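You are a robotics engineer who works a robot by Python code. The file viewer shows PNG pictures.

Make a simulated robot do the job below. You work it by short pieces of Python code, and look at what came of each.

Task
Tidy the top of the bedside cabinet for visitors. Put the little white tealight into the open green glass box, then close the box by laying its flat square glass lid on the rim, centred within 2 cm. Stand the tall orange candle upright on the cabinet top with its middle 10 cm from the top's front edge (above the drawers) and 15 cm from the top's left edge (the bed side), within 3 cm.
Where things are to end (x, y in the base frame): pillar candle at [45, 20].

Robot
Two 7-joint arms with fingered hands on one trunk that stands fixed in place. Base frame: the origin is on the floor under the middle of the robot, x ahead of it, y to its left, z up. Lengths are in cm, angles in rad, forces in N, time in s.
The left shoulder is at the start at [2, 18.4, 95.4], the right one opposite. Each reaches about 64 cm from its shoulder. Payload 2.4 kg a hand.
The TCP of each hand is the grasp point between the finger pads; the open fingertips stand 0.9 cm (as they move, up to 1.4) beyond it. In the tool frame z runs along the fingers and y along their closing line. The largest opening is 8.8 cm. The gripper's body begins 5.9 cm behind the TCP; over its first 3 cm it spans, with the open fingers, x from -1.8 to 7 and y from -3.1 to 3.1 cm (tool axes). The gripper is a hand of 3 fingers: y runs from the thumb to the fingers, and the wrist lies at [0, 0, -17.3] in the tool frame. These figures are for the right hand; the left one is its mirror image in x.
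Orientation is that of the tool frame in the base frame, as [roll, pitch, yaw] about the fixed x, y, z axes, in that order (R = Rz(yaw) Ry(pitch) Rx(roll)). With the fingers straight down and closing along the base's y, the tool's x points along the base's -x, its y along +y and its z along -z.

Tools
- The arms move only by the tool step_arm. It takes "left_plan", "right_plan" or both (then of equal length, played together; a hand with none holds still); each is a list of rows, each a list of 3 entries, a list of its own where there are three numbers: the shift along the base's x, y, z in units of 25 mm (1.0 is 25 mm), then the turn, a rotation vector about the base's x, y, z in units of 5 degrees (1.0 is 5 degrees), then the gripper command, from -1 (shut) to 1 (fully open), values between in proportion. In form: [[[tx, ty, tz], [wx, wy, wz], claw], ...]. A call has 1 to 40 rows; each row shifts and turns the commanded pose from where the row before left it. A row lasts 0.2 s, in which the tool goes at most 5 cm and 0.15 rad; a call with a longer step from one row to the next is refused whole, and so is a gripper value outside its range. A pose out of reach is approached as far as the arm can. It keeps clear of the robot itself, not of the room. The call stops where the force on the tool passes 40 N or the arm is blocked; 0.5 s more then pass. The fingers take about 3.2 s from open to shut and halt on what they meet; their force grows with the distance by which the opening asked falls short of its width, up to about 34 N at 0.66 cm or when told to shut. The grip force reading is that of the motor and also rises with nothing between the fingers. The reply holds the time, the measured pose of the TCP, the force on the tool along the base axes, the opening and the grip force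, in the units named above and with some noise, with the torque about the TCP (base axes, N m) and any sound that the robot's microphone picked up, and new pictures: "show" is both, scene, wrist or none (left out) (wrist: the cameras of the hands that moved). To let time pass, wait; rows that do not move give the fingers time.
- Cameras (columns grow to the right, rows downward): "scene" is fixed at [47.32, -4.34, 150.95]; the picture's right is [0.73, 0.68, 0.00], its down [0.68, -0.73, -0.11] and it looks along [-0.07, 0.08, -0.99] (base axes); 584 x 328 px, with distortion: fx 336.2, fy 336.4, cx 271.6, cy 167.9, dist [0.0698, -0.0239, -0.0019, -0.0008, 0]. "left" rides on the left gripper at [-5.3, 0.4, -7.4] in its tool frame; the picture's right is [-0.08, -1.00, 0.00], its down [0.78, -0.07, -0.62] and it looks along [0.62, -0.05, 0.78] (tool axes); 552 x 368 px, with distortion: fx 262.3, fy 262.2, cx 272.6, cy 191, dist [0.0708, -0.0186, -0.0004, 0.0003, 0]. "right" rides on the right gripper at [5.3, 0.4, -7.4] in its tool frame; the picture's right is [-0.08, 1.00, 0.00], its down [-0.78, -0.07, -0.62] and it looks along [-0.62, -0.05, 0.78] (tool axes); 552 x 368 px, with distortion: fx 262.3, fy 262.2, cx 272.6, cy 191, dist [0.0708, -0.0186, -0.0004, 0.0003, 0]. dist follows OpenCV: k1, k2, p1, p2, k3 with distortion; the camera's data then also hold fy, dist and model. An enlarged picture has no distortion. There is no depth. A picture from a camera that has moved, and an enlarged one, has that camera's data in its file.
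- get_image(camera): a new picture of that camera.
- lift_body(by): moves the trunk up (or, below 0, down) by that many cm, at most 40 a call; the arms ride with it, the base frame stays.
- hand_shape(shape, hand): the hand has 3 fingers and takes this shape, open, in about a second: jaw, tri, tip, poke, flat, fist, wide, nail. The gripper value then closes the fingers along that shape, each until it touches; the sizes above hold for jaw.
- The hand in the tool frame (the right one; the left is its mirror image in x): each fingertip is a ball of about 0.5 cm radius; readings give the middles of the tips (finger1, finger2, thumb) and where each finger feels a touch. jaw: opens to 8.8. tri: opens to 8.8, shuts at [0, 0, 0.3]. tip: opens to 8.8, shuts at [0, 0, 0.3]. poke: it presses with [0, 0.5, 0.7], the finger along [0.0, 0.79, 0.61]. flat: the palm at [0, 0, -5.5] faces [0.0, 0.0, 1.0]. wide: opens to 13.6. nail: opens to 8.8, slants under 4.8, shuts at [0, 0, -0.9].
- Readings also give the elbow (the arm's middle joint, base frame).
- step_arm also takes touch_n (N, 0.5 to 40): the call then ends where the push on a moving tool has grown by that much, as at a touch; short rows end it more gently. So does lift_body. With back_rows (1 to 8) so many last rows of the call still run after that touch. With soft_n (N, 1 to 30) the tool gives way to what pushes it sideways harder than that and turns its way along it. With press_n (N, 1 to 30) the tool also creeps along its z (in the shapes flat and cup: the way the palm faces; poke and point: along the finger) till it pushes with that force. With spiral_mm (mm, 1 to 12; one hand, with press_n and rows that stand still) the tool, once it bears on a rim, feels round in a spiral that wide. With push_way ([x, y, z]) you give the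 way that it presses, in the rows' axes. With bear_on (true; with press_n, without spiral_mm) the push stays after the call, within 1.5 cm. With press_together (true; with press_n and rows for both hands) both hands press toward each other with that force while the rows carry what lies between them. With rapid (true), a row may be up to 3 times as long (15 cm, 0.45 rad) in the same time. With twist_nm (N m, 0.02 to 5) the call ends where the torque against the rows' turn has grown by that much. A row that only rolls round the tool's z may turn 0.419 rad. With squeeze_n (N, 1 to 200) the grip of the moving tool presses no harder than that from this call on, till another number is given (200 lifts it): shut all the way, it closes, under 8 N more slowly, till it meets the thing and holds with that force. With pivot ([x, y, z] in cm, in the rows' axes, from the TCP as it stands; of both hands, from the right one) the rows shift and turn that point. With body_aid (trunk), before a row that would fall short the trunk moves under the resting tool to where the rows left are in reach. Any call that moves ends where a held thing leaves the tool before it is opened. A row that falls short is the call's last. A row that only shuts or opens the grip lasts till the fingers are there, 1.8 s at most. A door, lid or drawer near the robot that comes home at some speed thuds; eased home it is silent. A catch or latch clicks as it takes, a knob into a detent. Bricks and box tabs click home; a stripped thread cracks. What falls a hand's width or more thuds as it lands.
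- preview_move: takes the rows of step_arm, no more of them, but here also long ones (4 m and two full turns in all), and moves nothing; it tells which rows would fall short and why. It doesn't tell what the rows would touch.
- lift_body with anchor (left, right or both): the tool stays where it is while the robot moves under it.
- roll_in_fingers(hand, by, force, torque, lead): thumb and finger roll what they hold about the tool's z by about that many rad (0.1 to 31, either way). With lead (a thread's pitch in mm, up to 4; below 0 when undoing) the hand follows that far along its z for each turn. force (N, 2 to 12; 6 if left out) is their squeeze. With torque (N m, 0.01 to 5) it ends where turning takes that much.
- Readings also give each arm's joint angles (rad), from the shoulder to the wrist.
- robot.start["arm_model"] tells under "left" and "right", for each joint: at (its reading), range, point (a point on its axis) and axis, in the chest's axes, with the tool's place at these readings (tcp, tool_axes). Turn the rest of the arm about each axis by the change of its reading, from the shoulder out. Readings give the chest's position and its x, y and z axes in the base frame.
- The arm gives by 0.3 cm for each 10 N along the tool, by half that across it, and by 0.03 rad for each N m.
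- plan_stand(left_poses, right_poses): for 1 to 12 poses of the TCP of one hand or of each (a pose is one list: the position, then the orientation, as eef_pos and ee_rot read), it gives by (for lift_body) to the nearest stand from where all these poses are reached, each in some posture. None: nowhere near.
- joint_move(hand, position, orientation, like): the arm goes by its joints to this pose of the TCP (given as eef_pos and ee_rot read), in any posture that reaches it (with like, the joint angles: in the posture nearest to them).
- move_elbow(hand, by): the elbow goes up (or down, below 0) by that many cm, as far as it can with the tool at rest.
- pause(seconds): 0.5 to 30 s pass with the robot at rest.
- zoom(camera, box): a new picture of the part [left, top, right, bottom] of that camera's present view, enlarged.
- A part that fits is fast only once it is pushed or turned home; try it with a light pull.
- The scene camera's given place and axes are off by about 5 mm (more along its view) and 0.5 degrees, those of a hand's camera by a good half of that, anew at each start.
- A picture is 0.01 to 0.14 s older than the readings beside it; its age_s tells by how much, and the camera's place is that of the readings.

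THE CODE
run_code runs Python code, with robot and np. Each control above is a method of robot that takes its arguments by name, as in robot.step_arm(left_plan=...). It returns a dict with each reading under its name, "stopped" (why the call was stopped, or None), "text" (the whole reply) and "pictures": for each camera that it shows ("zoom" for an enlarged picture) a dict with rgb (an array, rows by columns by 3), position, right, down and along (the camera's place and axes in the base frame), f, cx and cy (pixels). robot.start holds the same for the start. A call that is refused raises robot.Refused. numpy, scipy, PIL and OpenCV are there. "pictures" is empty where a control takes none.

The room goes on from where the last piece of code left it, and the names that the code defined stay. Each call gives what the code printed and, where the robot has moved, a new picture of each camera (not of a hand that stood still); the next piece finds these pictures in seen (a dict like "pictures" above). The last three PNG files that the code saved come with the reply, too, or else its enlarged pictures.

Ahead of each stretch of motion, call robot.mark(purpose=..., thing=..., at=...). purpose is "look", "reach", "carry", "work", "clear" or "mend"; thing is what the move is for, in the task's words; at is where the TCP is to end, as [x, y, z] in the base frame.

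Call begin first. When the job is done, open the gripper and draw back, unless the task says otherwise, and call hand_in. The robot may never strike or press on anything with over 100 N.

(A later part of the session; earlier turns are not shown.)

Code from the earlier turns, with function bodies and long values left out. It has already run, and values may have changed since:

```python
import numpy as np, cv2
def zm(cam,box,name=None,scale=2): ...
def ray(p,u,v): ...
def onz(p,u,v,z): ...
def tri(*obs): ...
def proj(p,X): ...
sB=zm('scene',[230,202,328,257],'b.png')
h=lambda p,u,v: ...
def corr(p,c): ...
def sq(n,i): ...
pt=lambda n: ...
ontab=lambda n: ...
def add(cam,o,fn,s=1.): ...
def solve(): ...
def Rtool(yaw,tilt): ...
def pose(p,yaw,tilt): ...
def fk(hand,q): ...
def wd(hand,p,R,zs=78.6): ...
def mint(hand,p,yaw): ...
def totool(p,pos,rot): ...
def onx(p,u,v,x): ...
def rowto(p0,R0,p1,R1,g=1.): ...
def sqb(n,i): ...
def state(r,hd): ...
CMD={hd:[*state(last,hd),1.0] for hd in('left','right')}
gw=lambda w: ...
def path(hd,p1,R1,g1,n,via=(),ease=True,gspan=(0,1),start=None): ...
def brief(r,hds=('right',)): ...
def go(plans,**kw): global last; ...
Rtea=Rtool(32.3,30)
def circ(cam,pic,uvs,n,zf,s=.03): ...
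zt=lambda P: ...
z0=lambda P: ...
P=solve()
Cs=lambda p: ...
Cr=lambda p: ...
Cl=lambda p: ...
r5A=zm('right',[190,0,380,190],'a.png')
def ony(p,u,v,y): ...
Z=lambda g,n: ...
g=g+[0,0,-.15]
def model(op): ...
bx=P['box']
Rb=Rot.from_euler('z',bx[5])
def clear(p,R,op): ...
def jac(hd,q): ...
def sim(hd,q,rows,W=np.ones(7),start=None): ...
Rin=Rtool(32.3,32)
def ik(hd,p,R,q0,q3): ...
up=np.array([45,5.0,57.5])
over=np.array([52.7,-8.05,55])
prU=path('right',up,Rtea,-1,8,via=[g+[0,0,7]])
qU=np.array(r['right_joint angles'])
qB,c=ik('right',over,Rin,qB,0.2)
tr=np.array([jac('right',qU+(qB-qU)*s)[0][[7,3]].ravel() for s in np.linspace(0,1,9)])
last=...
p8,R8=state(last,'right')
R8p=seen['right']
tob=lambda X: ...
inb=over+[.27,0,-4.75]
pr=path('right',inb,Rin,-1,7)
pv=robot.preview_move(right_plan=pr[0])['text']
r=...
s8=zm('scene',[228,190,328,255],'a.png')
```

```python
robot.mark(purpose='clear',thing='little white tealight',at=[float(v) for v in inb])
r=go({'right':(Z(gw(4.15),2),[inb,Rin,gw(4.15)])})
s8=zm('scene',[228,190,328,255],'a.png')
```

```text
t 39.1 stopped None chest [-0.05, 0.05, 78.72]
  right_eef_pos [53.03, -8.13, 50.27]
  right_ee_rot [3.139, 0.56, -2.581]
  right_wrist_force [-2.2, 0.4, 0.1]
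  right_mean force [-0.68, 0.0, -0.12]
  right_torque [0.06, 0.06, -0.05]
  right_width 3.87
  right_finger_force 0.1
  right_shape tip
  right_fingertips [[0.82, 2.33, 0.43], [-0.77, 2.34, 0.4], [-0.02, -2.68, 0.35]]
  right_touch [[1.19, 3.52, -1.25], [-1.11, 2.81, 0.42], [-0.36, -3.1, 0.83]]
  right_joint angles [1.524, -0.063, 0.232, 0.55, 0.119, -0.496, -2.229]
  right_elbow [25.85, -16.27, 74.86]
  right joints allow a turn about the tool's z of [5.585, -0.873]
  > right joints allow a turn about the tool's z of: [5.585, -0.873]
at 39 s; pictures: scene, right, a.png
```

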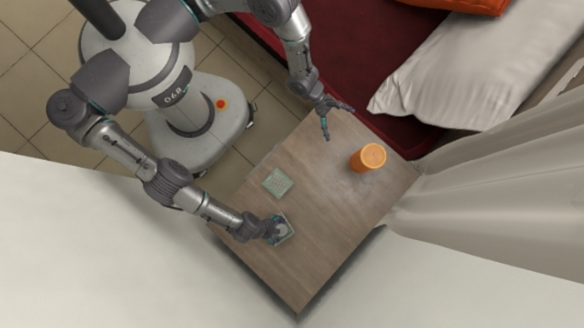

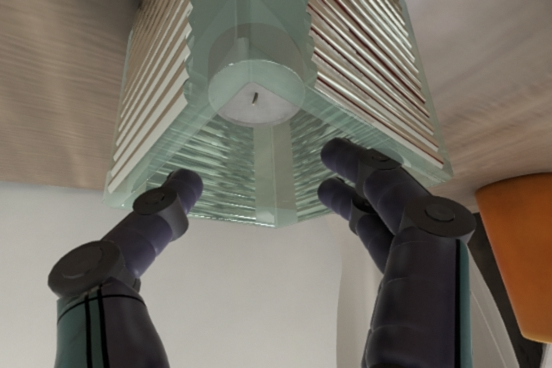

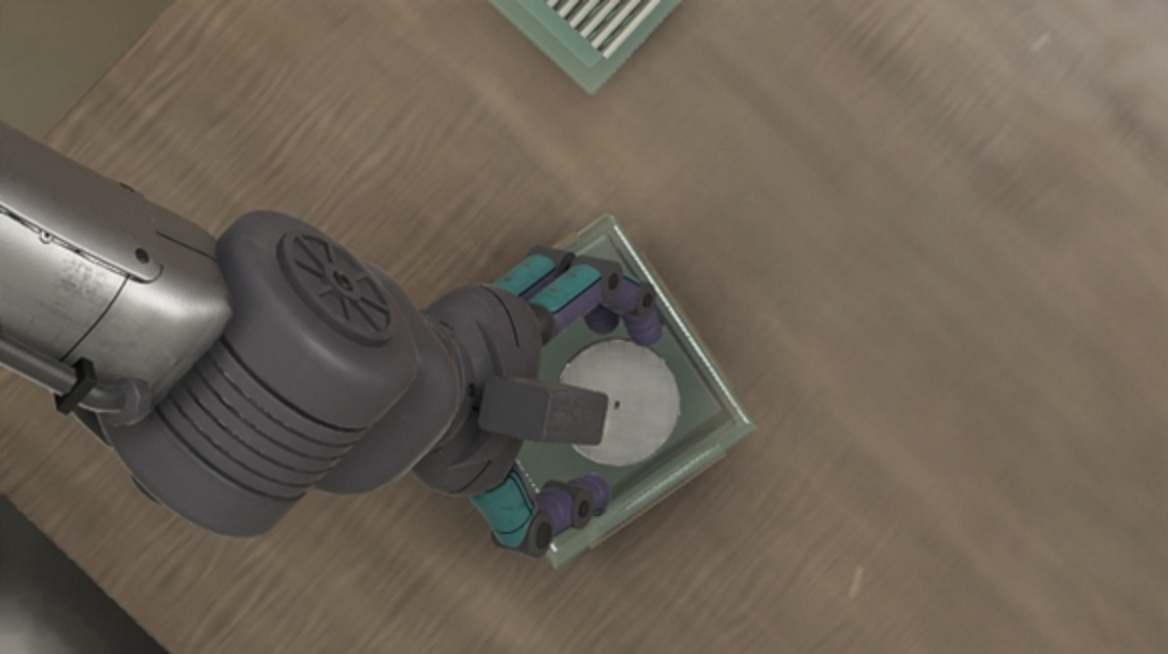

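```python
Rlid=Rtool(.3,16);zd=Rlid.as_matrix()[:,2];e=1.4
gl=np.array([43.15-e,2.0,45.05])-.3*zd
hov=gl-3.5*zd
a=path('right',inb+[-.3,-.1,2.6],Rin,gw(3.2),3,ease=False,gspan=(0,.01))
b=path('right',hov,Rlid,1,13,via=[inb+[-1.5,0,7.5],hov+[0,-1,5]],start=a[1],gspan=(0,.8))
rows=a[0]+b[0]
q,E=sim('right',last['right_joint angles'],rows);print(q.round(2),E[:,1].round(1))
print(robot.preview_move(right_plan=rows)['text'])
for t in(18,19,20,21,22):
    Rp=Rtool(-12.6,t);pp=np.array([*bx[:2],51.4])+Rb.apply([-e,0,0])-.3*Rp.as_matrix()[:,2]
    print(t,pp.round(2),wd('right',pp,Rp),robot.preview_move(right_plan=rows+[rowto(hov,Rlid,pp+[0,0,3],Rp),[[0,0,-1.2],[0,0,0],1]])['text'].split('\n')[0][:140])
Rc=Cr(r5A);print(ony(*h(Rc,829,247),5.5),ony(*h(Rc,832,277),5.5))
```

```text
[ 1.79 -0.4   0.33  1.12 -0.77 -0.52 -0.49] [-16.5 -16.7 -16.9 -16.6 -16.2 -15.5 -14.3 -12.8 -10.9  -9.5  -9.3  -8.6  -8.5  -8.5  -8.3  -8.3]
every row is in reach
right fingertips at the last pose, as now bent (base frame): [[40.0, 4.3, 48.1], [41.6, 4.2, 48.6], [40.8, -0.7, 48.4]]
18 [51.01 -7.77 51.69] 46.5 every row is in reach
19 [51.   -7.77 51.68] 46.27 every row is in reach
20 [51.   -7.76 51.68] 46.05 every row is in reach
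21 [50.99 -7.76 51.68] 45.82 every row is in reach
22 [50.99 -7.76 51.68] 45.61 every row is in reach
[39.47  5.5  44.7 ] [39.52  5.5  45.25]
at 39 s; pictures: scene
```

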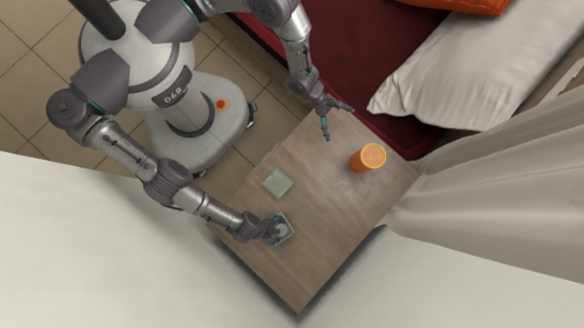

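```python
Rlid=Rtool(.3,17);zd=Rlid.as_matrix()[:,2]
gl=np.array([43.15-e,2.0,44.95])-.3*zd
hov=gl-3*zd
b=path('right',hov,Rlid,1,14,via=[inb+[-1.5,0,7.5],hov+[0,-1,5]],start=a[1],gspan=(0.05,.6))
robot.mark(purpose='reach',thing='flat square glass lid',at=[float(v) for v in gl])
r=go({'right':(Z(gw(3.2),1)+a[0]+b[0],b[1])})
s9=zm('scene',[228,150,338,255],'a.png')
```

```text
t 43.6 stopped None chest [-0.05, 0.05, 78.72]
  right_eef_pos [40.77, 2.1, 48.24]
  right_ee_rot [3.138, 0.297, -3.134]
  right_wrist_force [-0.4, 1.2, 0.0]
  right_torque [0.02, -0.01, -0.03]
  right_width 8.79
  right_finger_force 0.1
  right_shape tip
  right_fingertips [[0.75, 4.85, 0.42], [-0.87, 5.01, 0.43], [0.03, -5.04, 0.3]]
  right_joint angles [1.765, -0.41, 0.312, 1.112, -0.801, -0.492, -0.463]
  right_elbow [23.57, -8.2, 80.22]
  right joints allow a turn about the tool's z of [3.491, -2.618]
  > right joints allow a turn about the tool's z of: [3.491, -2.618]
at 44 s; pictures: scene, right, a.png
```

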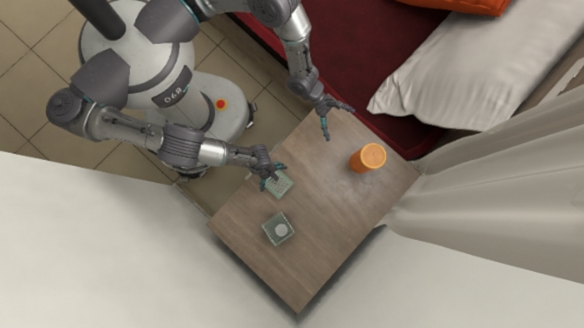

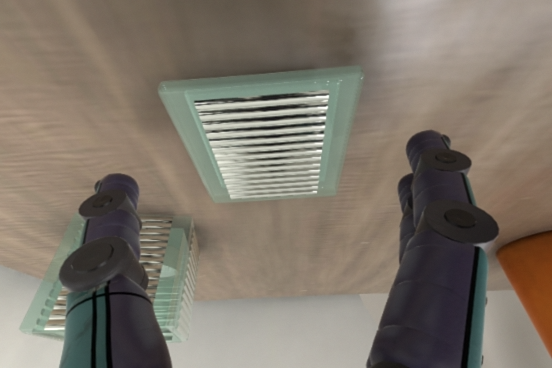

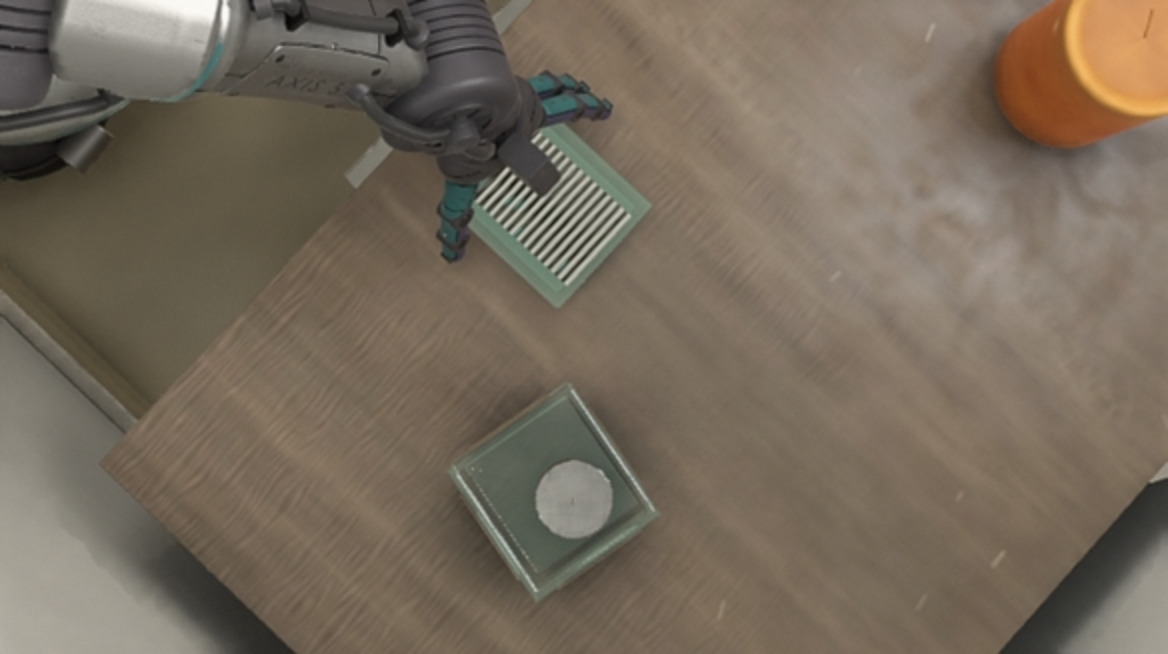

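```python
Rp_=Cr(seen['right']);print([onz(Rp_,*uv,45.3).round(2) for uv in[(364,74),(158,90),(215,203),(335,196)]])
for uv in[(569,382),(448,469),(536,601),(660,516)]:print(tob(onz(*h(Cs(s9),*uv),bx[2])))
gl=np.array([41.66,2.0,45.15])
r=go({'right':path('right',gl,Rlid,1,7)},touch_n=2.5)
r9=zm('right',[70,90,490,260],'a.png')
```

```text
[array([39.41,  5.43, 45.3 ]), array([39.39, -1.53, 45.3 ]), array([46.78, -1.46, 45.3 ]), array([46.84,  5.45, 45.3 ])]
[-3.82  3.52 -0.  ]
[-3.68 -3.45 -0.  ]
[ 3.65 -3.47 -0.  ]
[ 3.7   3.52 -0.  ]
t 45.6 stopped None chest [-0.05, 0.02, 78.52]
  right_eef_pos [41.74, 2.02, 45.15]
  right_ee_rot [3.141, 0.295, -3.137]
  right_wrist_force [-0.4, -0.2, -0.6]
  right_torque [0.0, 0.01, -0.02]
  right_width 8.79
  right_finger_force 0.1
  right_shape tip
  right_fingertips [[0.75, 4.85, 0.42], [-0.87, 5.01, 0.43], [0.03, -5.04, 0.3]]
  right_joint angles [1.567, -0.33, 0.456, 0.918, -1.073, -0.613, -0.415]
  right_elbow [23.88, -9.73, 76.01]
  right joints allow a turn about the tool's z of [3.491, -2.618]
  > right joints allow a turn about the tool's z of: [3.491, -2.618]
at 46 s; pictures: scene, right, a.png
```

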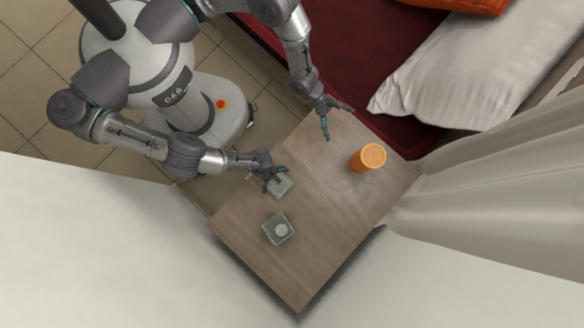

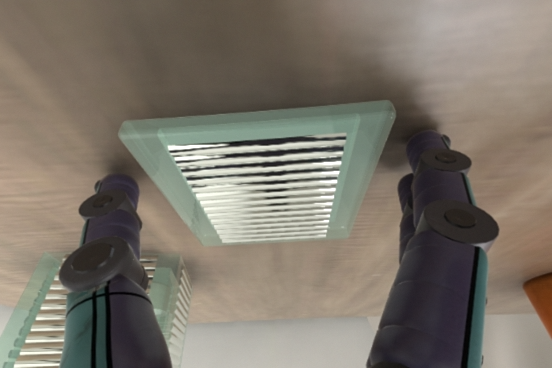

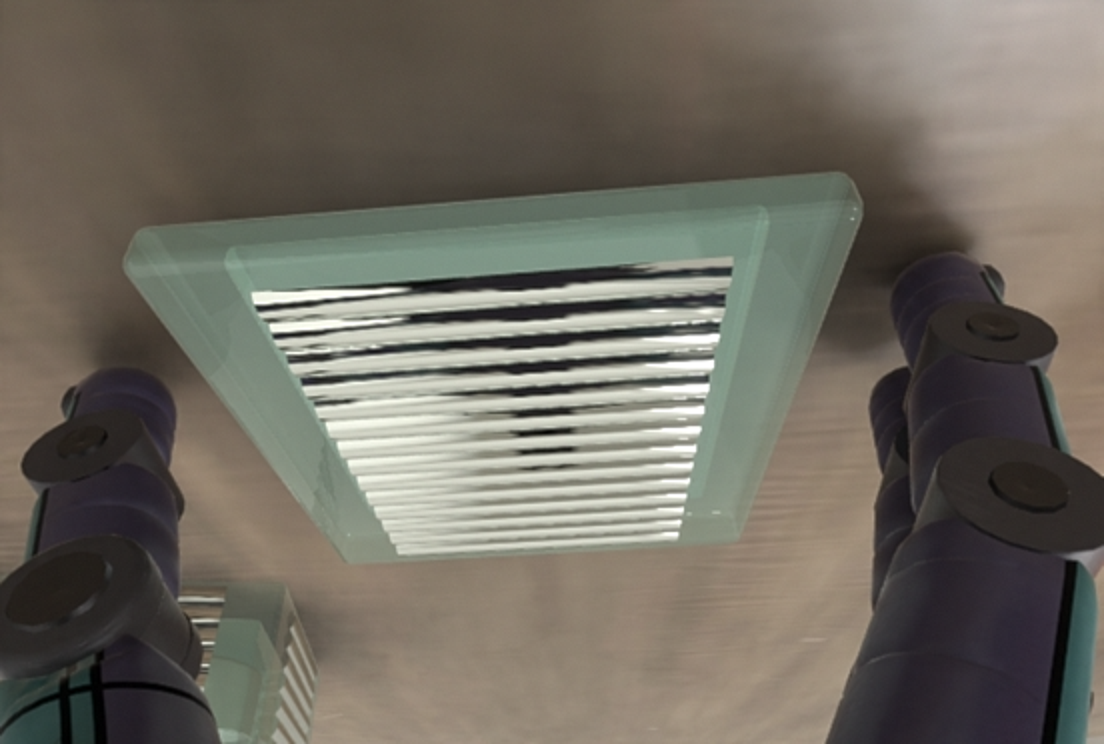

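```python
r=go({'right':path('right',gl+[0,0,-.3],Rlid,1,3,ease=False)},touch_n=2)
r9=zm('right',[70,90,490,260],'a.png');l9=zm('left',[440,220,552,350],'b.png')
```

```text
t 47.0 stopped stopped in row 3 (right hand): the force on the tool changed by as much as was asked; the commanded pose now lies on the row's line, as far along as the tool got chest [-0.05, 0.01, 78.52]
  right_eef_pos [41.61, 2.05, 44.86]
  right_ee_rot [3.139, 0.295, -3.139]
  right_wrist_force [0.2, -1.3, 1.2]
  right_torque [0.07, 0.03, 0.0]
  right_width 8.79
  right_finger_force 0.1
  right_shape tip
  right_fingertips [[0.77, 5.01, 0.28], [-0.87, 5.01, 0.43], [0.03, -5.04, 0.3]]
  right_touch [[0.91, 5.08, 0.64], None, None]
  right_joint angles [1.541, -0.304, 0.511, 0.904, -1.15, -0.639, -0.401]
  right_elbow [24.6, -10.08, 75.62]
  right joints allow a turn about the tool's z of [3.491, -2.618]
  > right joints allow a turn about the tool's z of: [3.491, -2.618]
  > stopped in row 3 (right hand): the force on the tool changed by as much as was asked; the commanded pose now lies on the row's line, as far along as the tool got
at 47 s; pictures: scene, a.png, b.png
```

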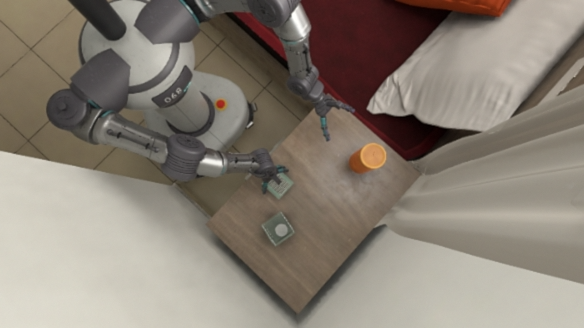

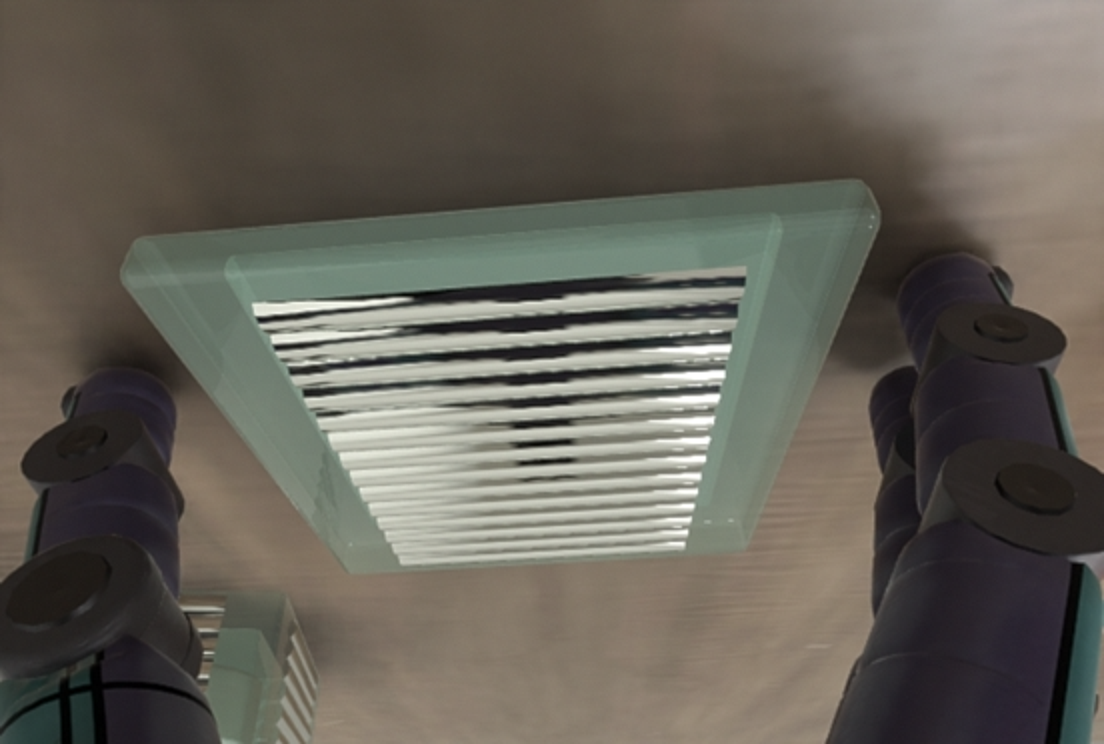

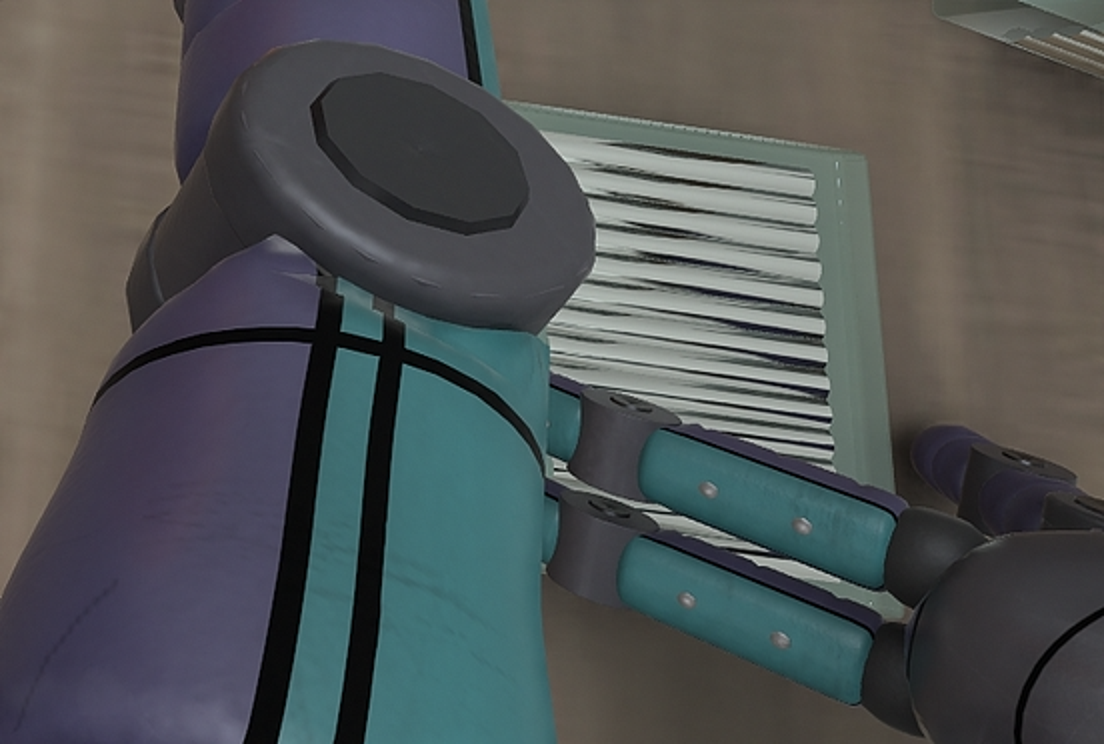

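```python
gl=CMD['right'][0]+[0,0,.1];CMD['right'][1]=Rlid
r=go({'right':([[[0,0,.04],[0,0,0],1.]]+Z(-1,2),[gl,Rlid,-1])},squeeze_n=14)
r9=zm('right',[70,90,490,260],'a.png');s9=zm('scene',[240,147,338,202],'b.png');st9=last
```

```text
t 49.7 stopped None chest [-0.06, 0.02, 78.52]
  right_eef_pos [41.61, 2.05, 45.04]
  right_ee_rot [3.134, 0.295, -3.14]
  right_wrist_force [0.0, 2.0, 2.8]
  right_mean force [-0.67, 1.45, 3.35]
  right_torque [0.25, 0.02, -0.02]
  right_width 6.75
  right_finger_force 14.2
  right_shape tip
  right_fingertips [[0.84, 3.98, 0.31], [-0.81, 3.97, 0.37], [-0.05, -3.97, 0.24]]
  right_touch [[0.91, 3.95, 0.52], [-0.8, 3.54, 0.38], [-0.07, -3.58, 0.21]]
  right_joint angles [1.548, -0.3, 0.511, 0.918, -1.15, -0.632, -0.396]
  right_elbow [24.34, -10.15, 75.74]
  right joints allow a turn about the tool's z of [3.491, -2.618]
  > right joints allow a turn about the tool's z of: [3.491, -2.618]
at 50 s; pictures: scene, right, a.png, b.png
```

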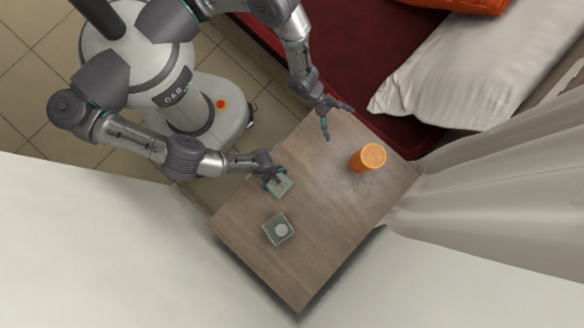

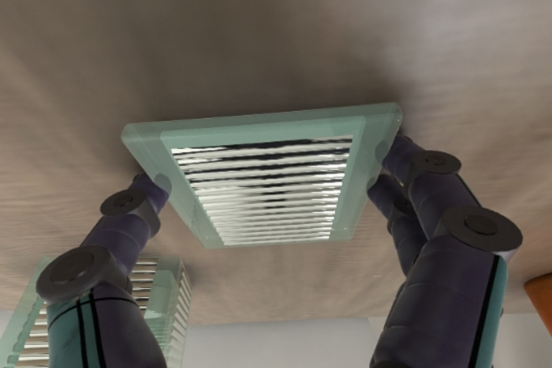

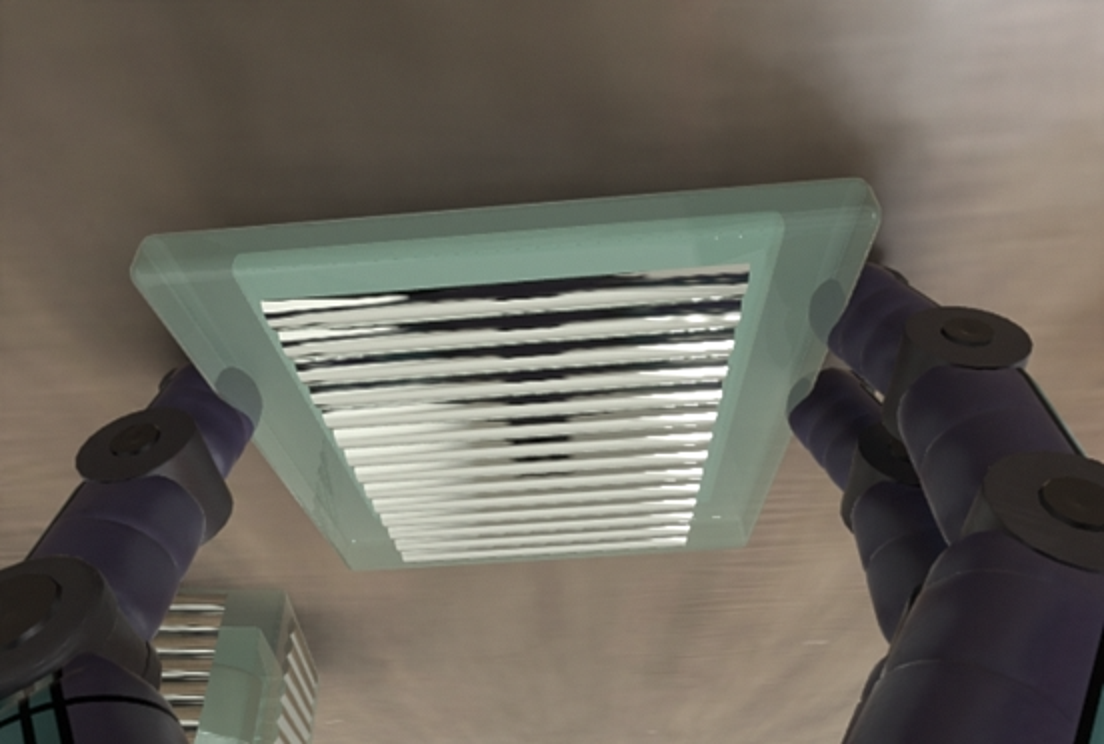

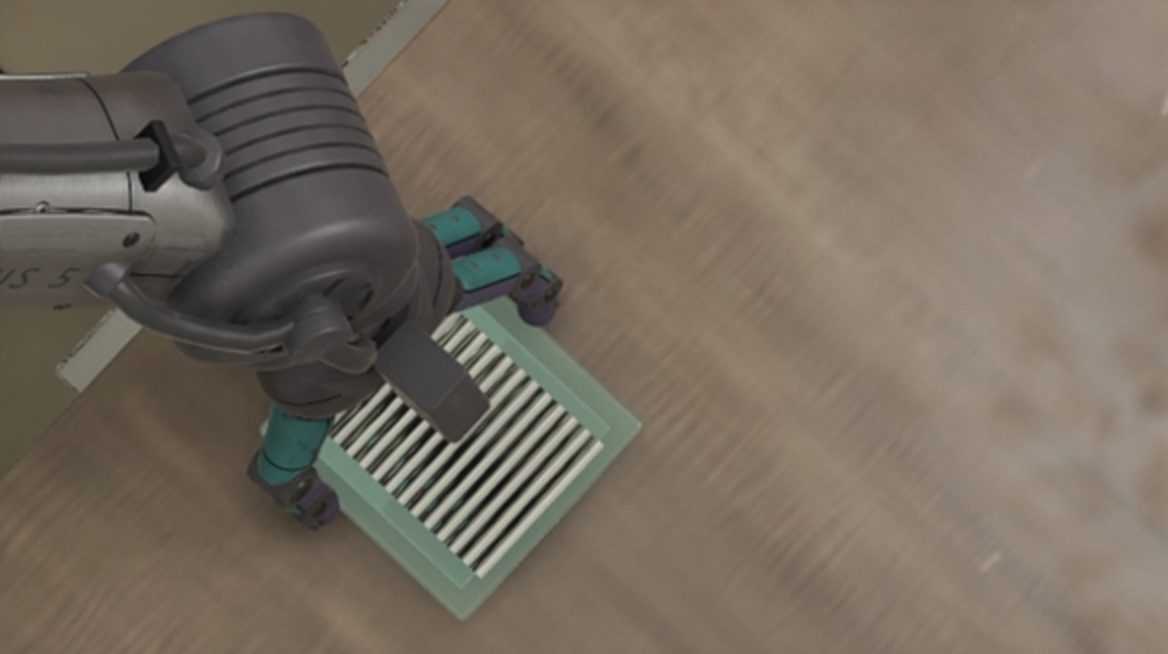

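```python
Rpl=Rtool(-13.0,19.3);ov=np.array([50.9,-7.75,53.3])
robot.mark(purpose='carry',thing='flat square glass lid',at=[50.95,-7.75,51.4])
r=go({'right':path('right',gl+[0,0,2.4],Rlid,-1,3,ease=False)})
pr=path('right',ov,Rpl,-1,14,via=[gl+[0,0,10],[46,-3,55]])
q,E=sim('right',last['right_joint angles'],pr[0]);print(q.round(2),E[:,1].round(1))
print(np.cumsum([x[0] for x in pr[0]],0).round(2)*2.5+CMD['right'][0])
print(robot.preview_move(right_plan=pr[0]+[[[0,0,-.8],[0,0,0],-1]])['text'])
r9=zm('right',[70,90,490,260],'a.png')
```

```text
t 51.3 stopped None chest [-0.04, 0.02, 78.52]
  right_eef_pos [41.68, 2.0, 47.46]
  right_ee_rot [-3.141, 0.294, -3.14]
  right_wrist_force [-0.4, -0.2, -1.6]
  right_torque [0.02, 0.02, 0.01]
  right_width 6.68
  right_finger_force 13.8
  right_shape tip
  right_fingertips [[0.81, 3.84, 0.34], [-0.83, 3.79, 0.48], [-0.01, -3.92, 0.34]]
  right_touch [[0.77, 3.49, 0.31], [-0.81, 3.52, 0.38], [0.04, -3.71, 0.22]]
  right_joint angles [1.651, -0.291, 0.529, 1.014, -1.131, -0.646, -0.375]
  right_elbow [24.57, -10.27, 78.19]
  right joints allow a turn about the tool's z of [3.491, -2.618]
  > right joints allow a turn about the tool's z of: [3.491, -2.618]
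[ 1.57 -0.12  0.65  0.5  -0.97 -0.93 -0.77] [-10.4 -10.5 -10.7 -11.1 -11.6 -12.1 -12.7 -13.3 -13.8 -14.2 -14.4 -14.4 -14.3 -13.9]
[[41.635  2.025 48.11 ]
 [41.71   1.95  49.16 ]
 [41.91   1.725 50.31 ]
 [42.26   1.325 51.46 ]
 [42.785  0.725 52.46 ]
 [43.51  -0.1   53.26 ]
 [44.41  -1.075 53.81 ]
 [45.435 -2.175 54.11 ]
 [46.56  -3.35  54.21 ]
 [47.66  -4.5   54.135]
 [48.71  -5.575 53.935]
 [49.66  -6.525 53.685]
 [50.385 -7.25  53.46 ]
 [50.91  -7.75  53.31 ]]
every row is in reach
right fingertips at the last pose, as now bent (base frame): [[51.1, -3.9, 50.8], [52.6, -4.3, 51.3], [50.1, -11.7, 51.1]]
at 51 s; pictures: scene, right, a.png
```

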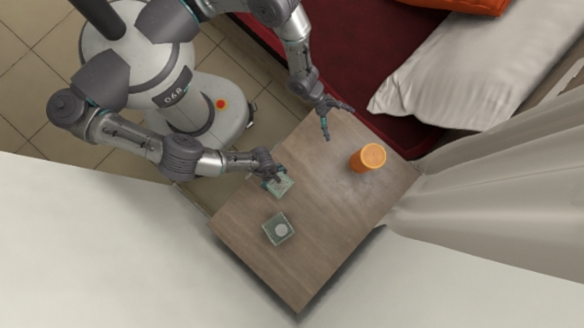

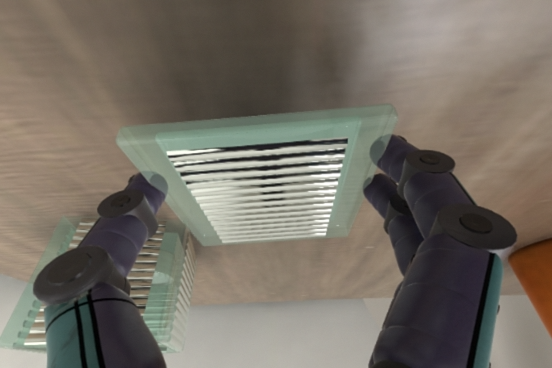

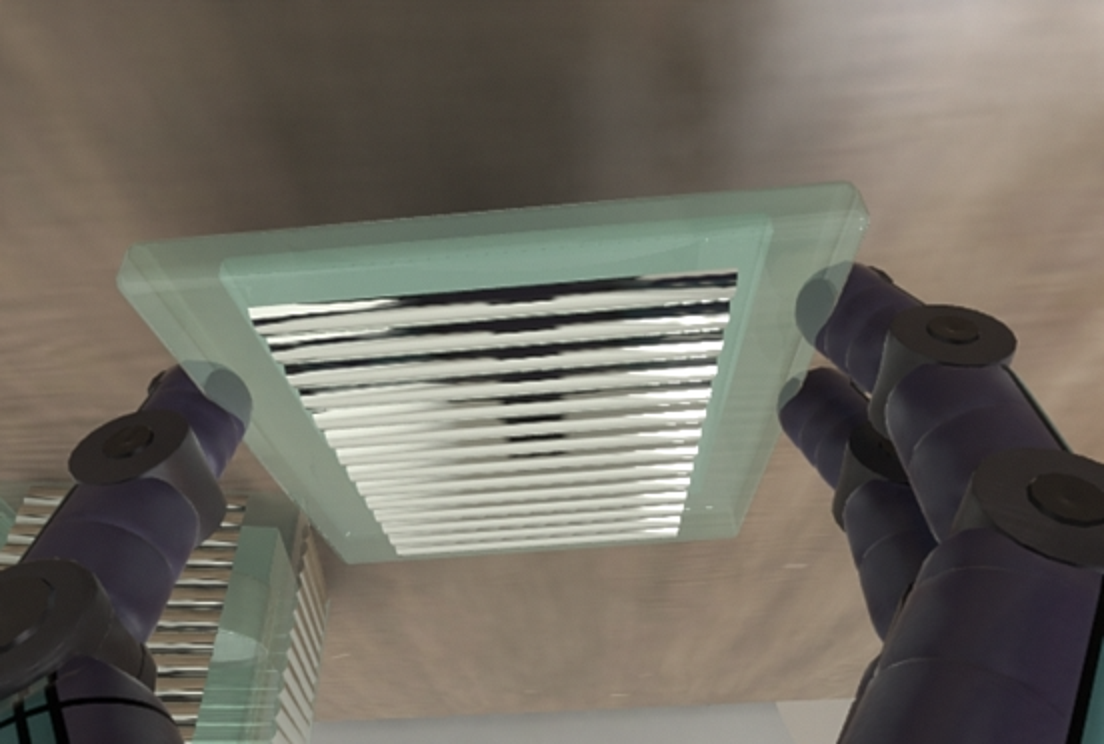

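```python
ov=np.array([50.9,-7.65,53.2])
r=go({'right':path('right',ov,Rpl,-1,14,via=[gl+[0,0,10],[46,-3,55]])})
r10=zm('right',[60,0,480,280],'a.png');s10=zm('scene',[230,202,328,257],'b.png');st10=last
```

```text
t 54.5 stopped None chest [-0.04, 0.01, 78.52]
  right_eef_pos [50.91, -7.63, 53.29]
  right_ee_rot [-3.141, 0.333, 2.922]
  right_wrist_force [-1.0, -0.7, -1.4]
  right_torque [0.0, 0.01, 0.04]
  right_width 6.61
  right_finger_force 13.9
  right_shape tip
  right_fingertips [[0.81, 3.84, 0.34], [-0.83, 3.79, 0.48], [-0.01, -3.92, 0.34]]
  right_touch [[0.78, 3.56, 0.32], [-0.83, 3.46, 0.43], [-0.01, -3.74, 0.2]]
  right_joint angles [1.56, -0.134, 0.625, 0.478, -0.941, -0.925, -0.794]
  right_elbow [25.61, -13.75, 76.39]
  right joints allow a turn about the tool's z of [3.84, -2.269]
  > right joints allow a turn about the tool's z of: [3.84, -2.269]
at 55 s; pictures: scene, right, a.png, b.png
```

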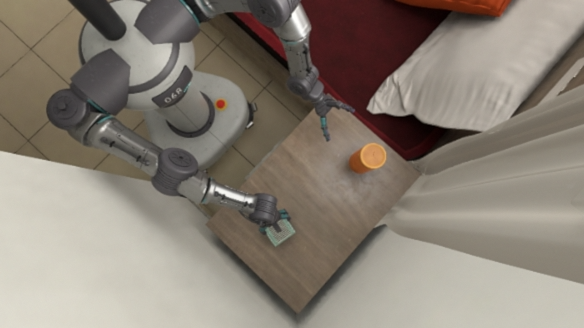

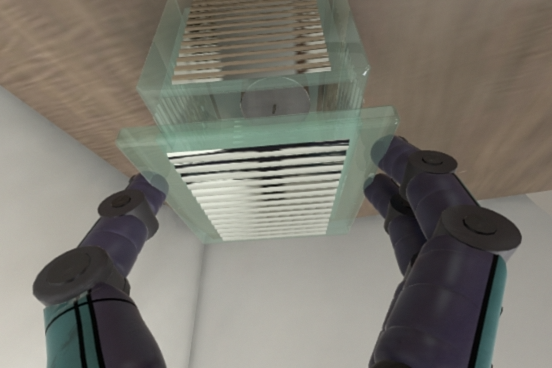

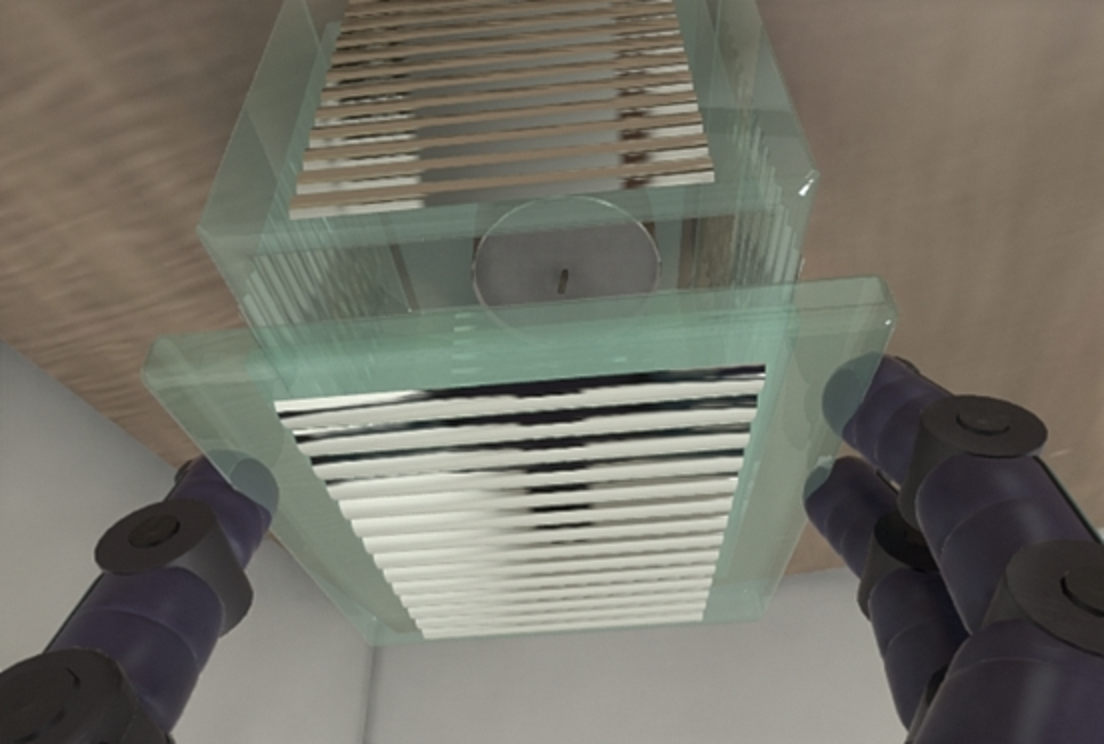

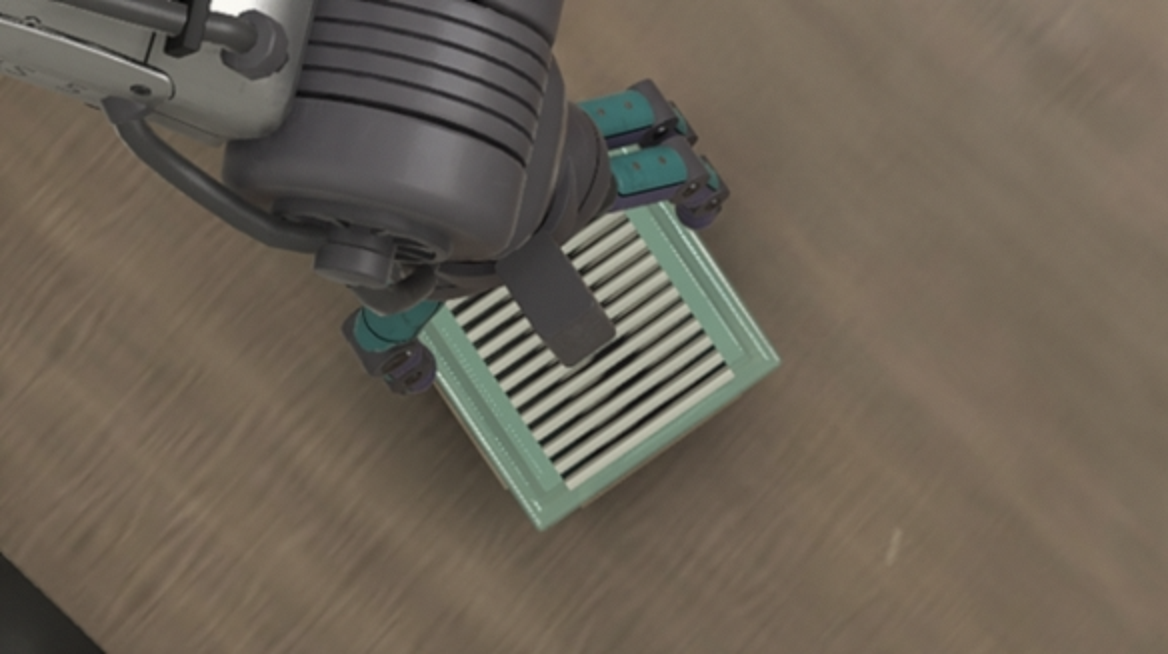

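```python
print('lid far',[tob(tri(h(Cs(s10),*a),h(Cr(r10),*b))[0]) for a,b in[((541,533),(371,647)),((781,361),(761,620))]])
print('lid far scene',[tob(onz(*h(Cs(s10),*a),53.5)) for a in[(541,533),(781,361)]],'box',[tob(onz(*h(Cs(sB),*a),bx[2])) for a in[(539,529),(776,364)]])
def pair(p,a,b,w):
    from scipy.optimize import brentq
    z=brentq(lambda z:np.linalg.norm(onz(*h(p,*a),z)-onz(*h(p,*b),z))-w,45,57);return tob(onz(*h(p,*a),z)),tob(onz(*h(p,*b),z))
print('lid near',pair(Cr(r10),(140,380),(899,317),7.07),'box near',pair(Cr(r10),(196,232),(821,176),7.08),'lid far',pair(Cr(r10),(371,647),(761,620),7.07))
```

```text
lid far [array([ 3.52, -3.46,  2.23]), array([3.49, 3.56, 2.13])]
lid far scene [array([ 3.53, -3.37,  2.36]), array([3.44, 3.65, 2.36])] box [array([ 3.67, -3.5 , -0.  ]), array([ 3.66,  3.54, -0.  ])]
lid near (array([-3.74, -3.59,  2.29]), array([-3.8 ,  3.48,  2.29])) box near (array([-3.59, -3.71, -0.11]), array([-3.62,  3.37, -0.11])) lid far (array([ 3.68, -3.61,  2.16]), array([3.45, 3.46, 2.16]))
at 55 s; pictures: none, as the robot has not moved
```

```python
Rpl2=Rtool(-13.0,20.3);dn=ov+[.12,-.12,-1.95]
a=path('right',ov+[.12,-.12,-1.1],Rpl2,-1,3,ease=False);b=path('right',dn,Rpl2,-1,7,ease=False,start=a[1])
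pv=robot.preview_move(right_plan=a[0]+b[0])['text'];print(pv,wd('right',dn,Rpl2))
if pv.startswith('every'): r=go({'right':(a[0]+b[0],b[1])},touch_n=2.2)
r10=zm('right',[60,0,480,280],'a.png');s10=zm('scene',[230,202,328,257],'b.png');l10=zm('left',[492,140,552,260],'c.png')
```

```text
every row is in reach
right fingertips at the last pose, as now bent (base frame): [[51.3, -4.0, 50.8], [52.8, -4.3, 51.2], [50.3, -11.7, 51.1]] 46.12
t 57.3 stopped stopped in row 10 (right hand): the force on the tool changed by as much as was asked; the commanded pose now lies on the row's line, as far along as the tool got chest [-0.05, 0.01, 78.52]
  right_eef_pos [51.1, -7.69, 51.59]
  right_ee_rot [3.138, 0.352, 2.913]
  right_wrist_force [-0.8, -1.0, 1.9]
  right_torque [0.07, 0.01, 0.01]
  right_width 6.58
  right_finger_force 13.9
  right_shape tip
  right_fingertips [[0.81, 3.84, 0.34], [-0.83, 3.79, 0.48], [-0.01, -3.92, 0.34]]
  right_touch [[0.9, 3.46, 0.35], [-0.84, 3.52, 0.39], [-0.05, -3.66, 0.21]]
  right_joint angles [1.477, -0.161, 0.614, 0.374, -0.941, -0.904, -0.819]
  right_elbow [24.87, -12.93, 74.43]
  right joints allow a turn about the tool's z of [3.84, -2.094]
  > right joints allow a turn about the tool's z of: [3.84, -2.094]
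  > stopped in row 10 (right hand): the force on the tool changed by as much as was asked; the commanded pose now lies on the row's line, as far along as the tool got
at 57 s; pictures: scene, right, a.png, b.png, c.png
```

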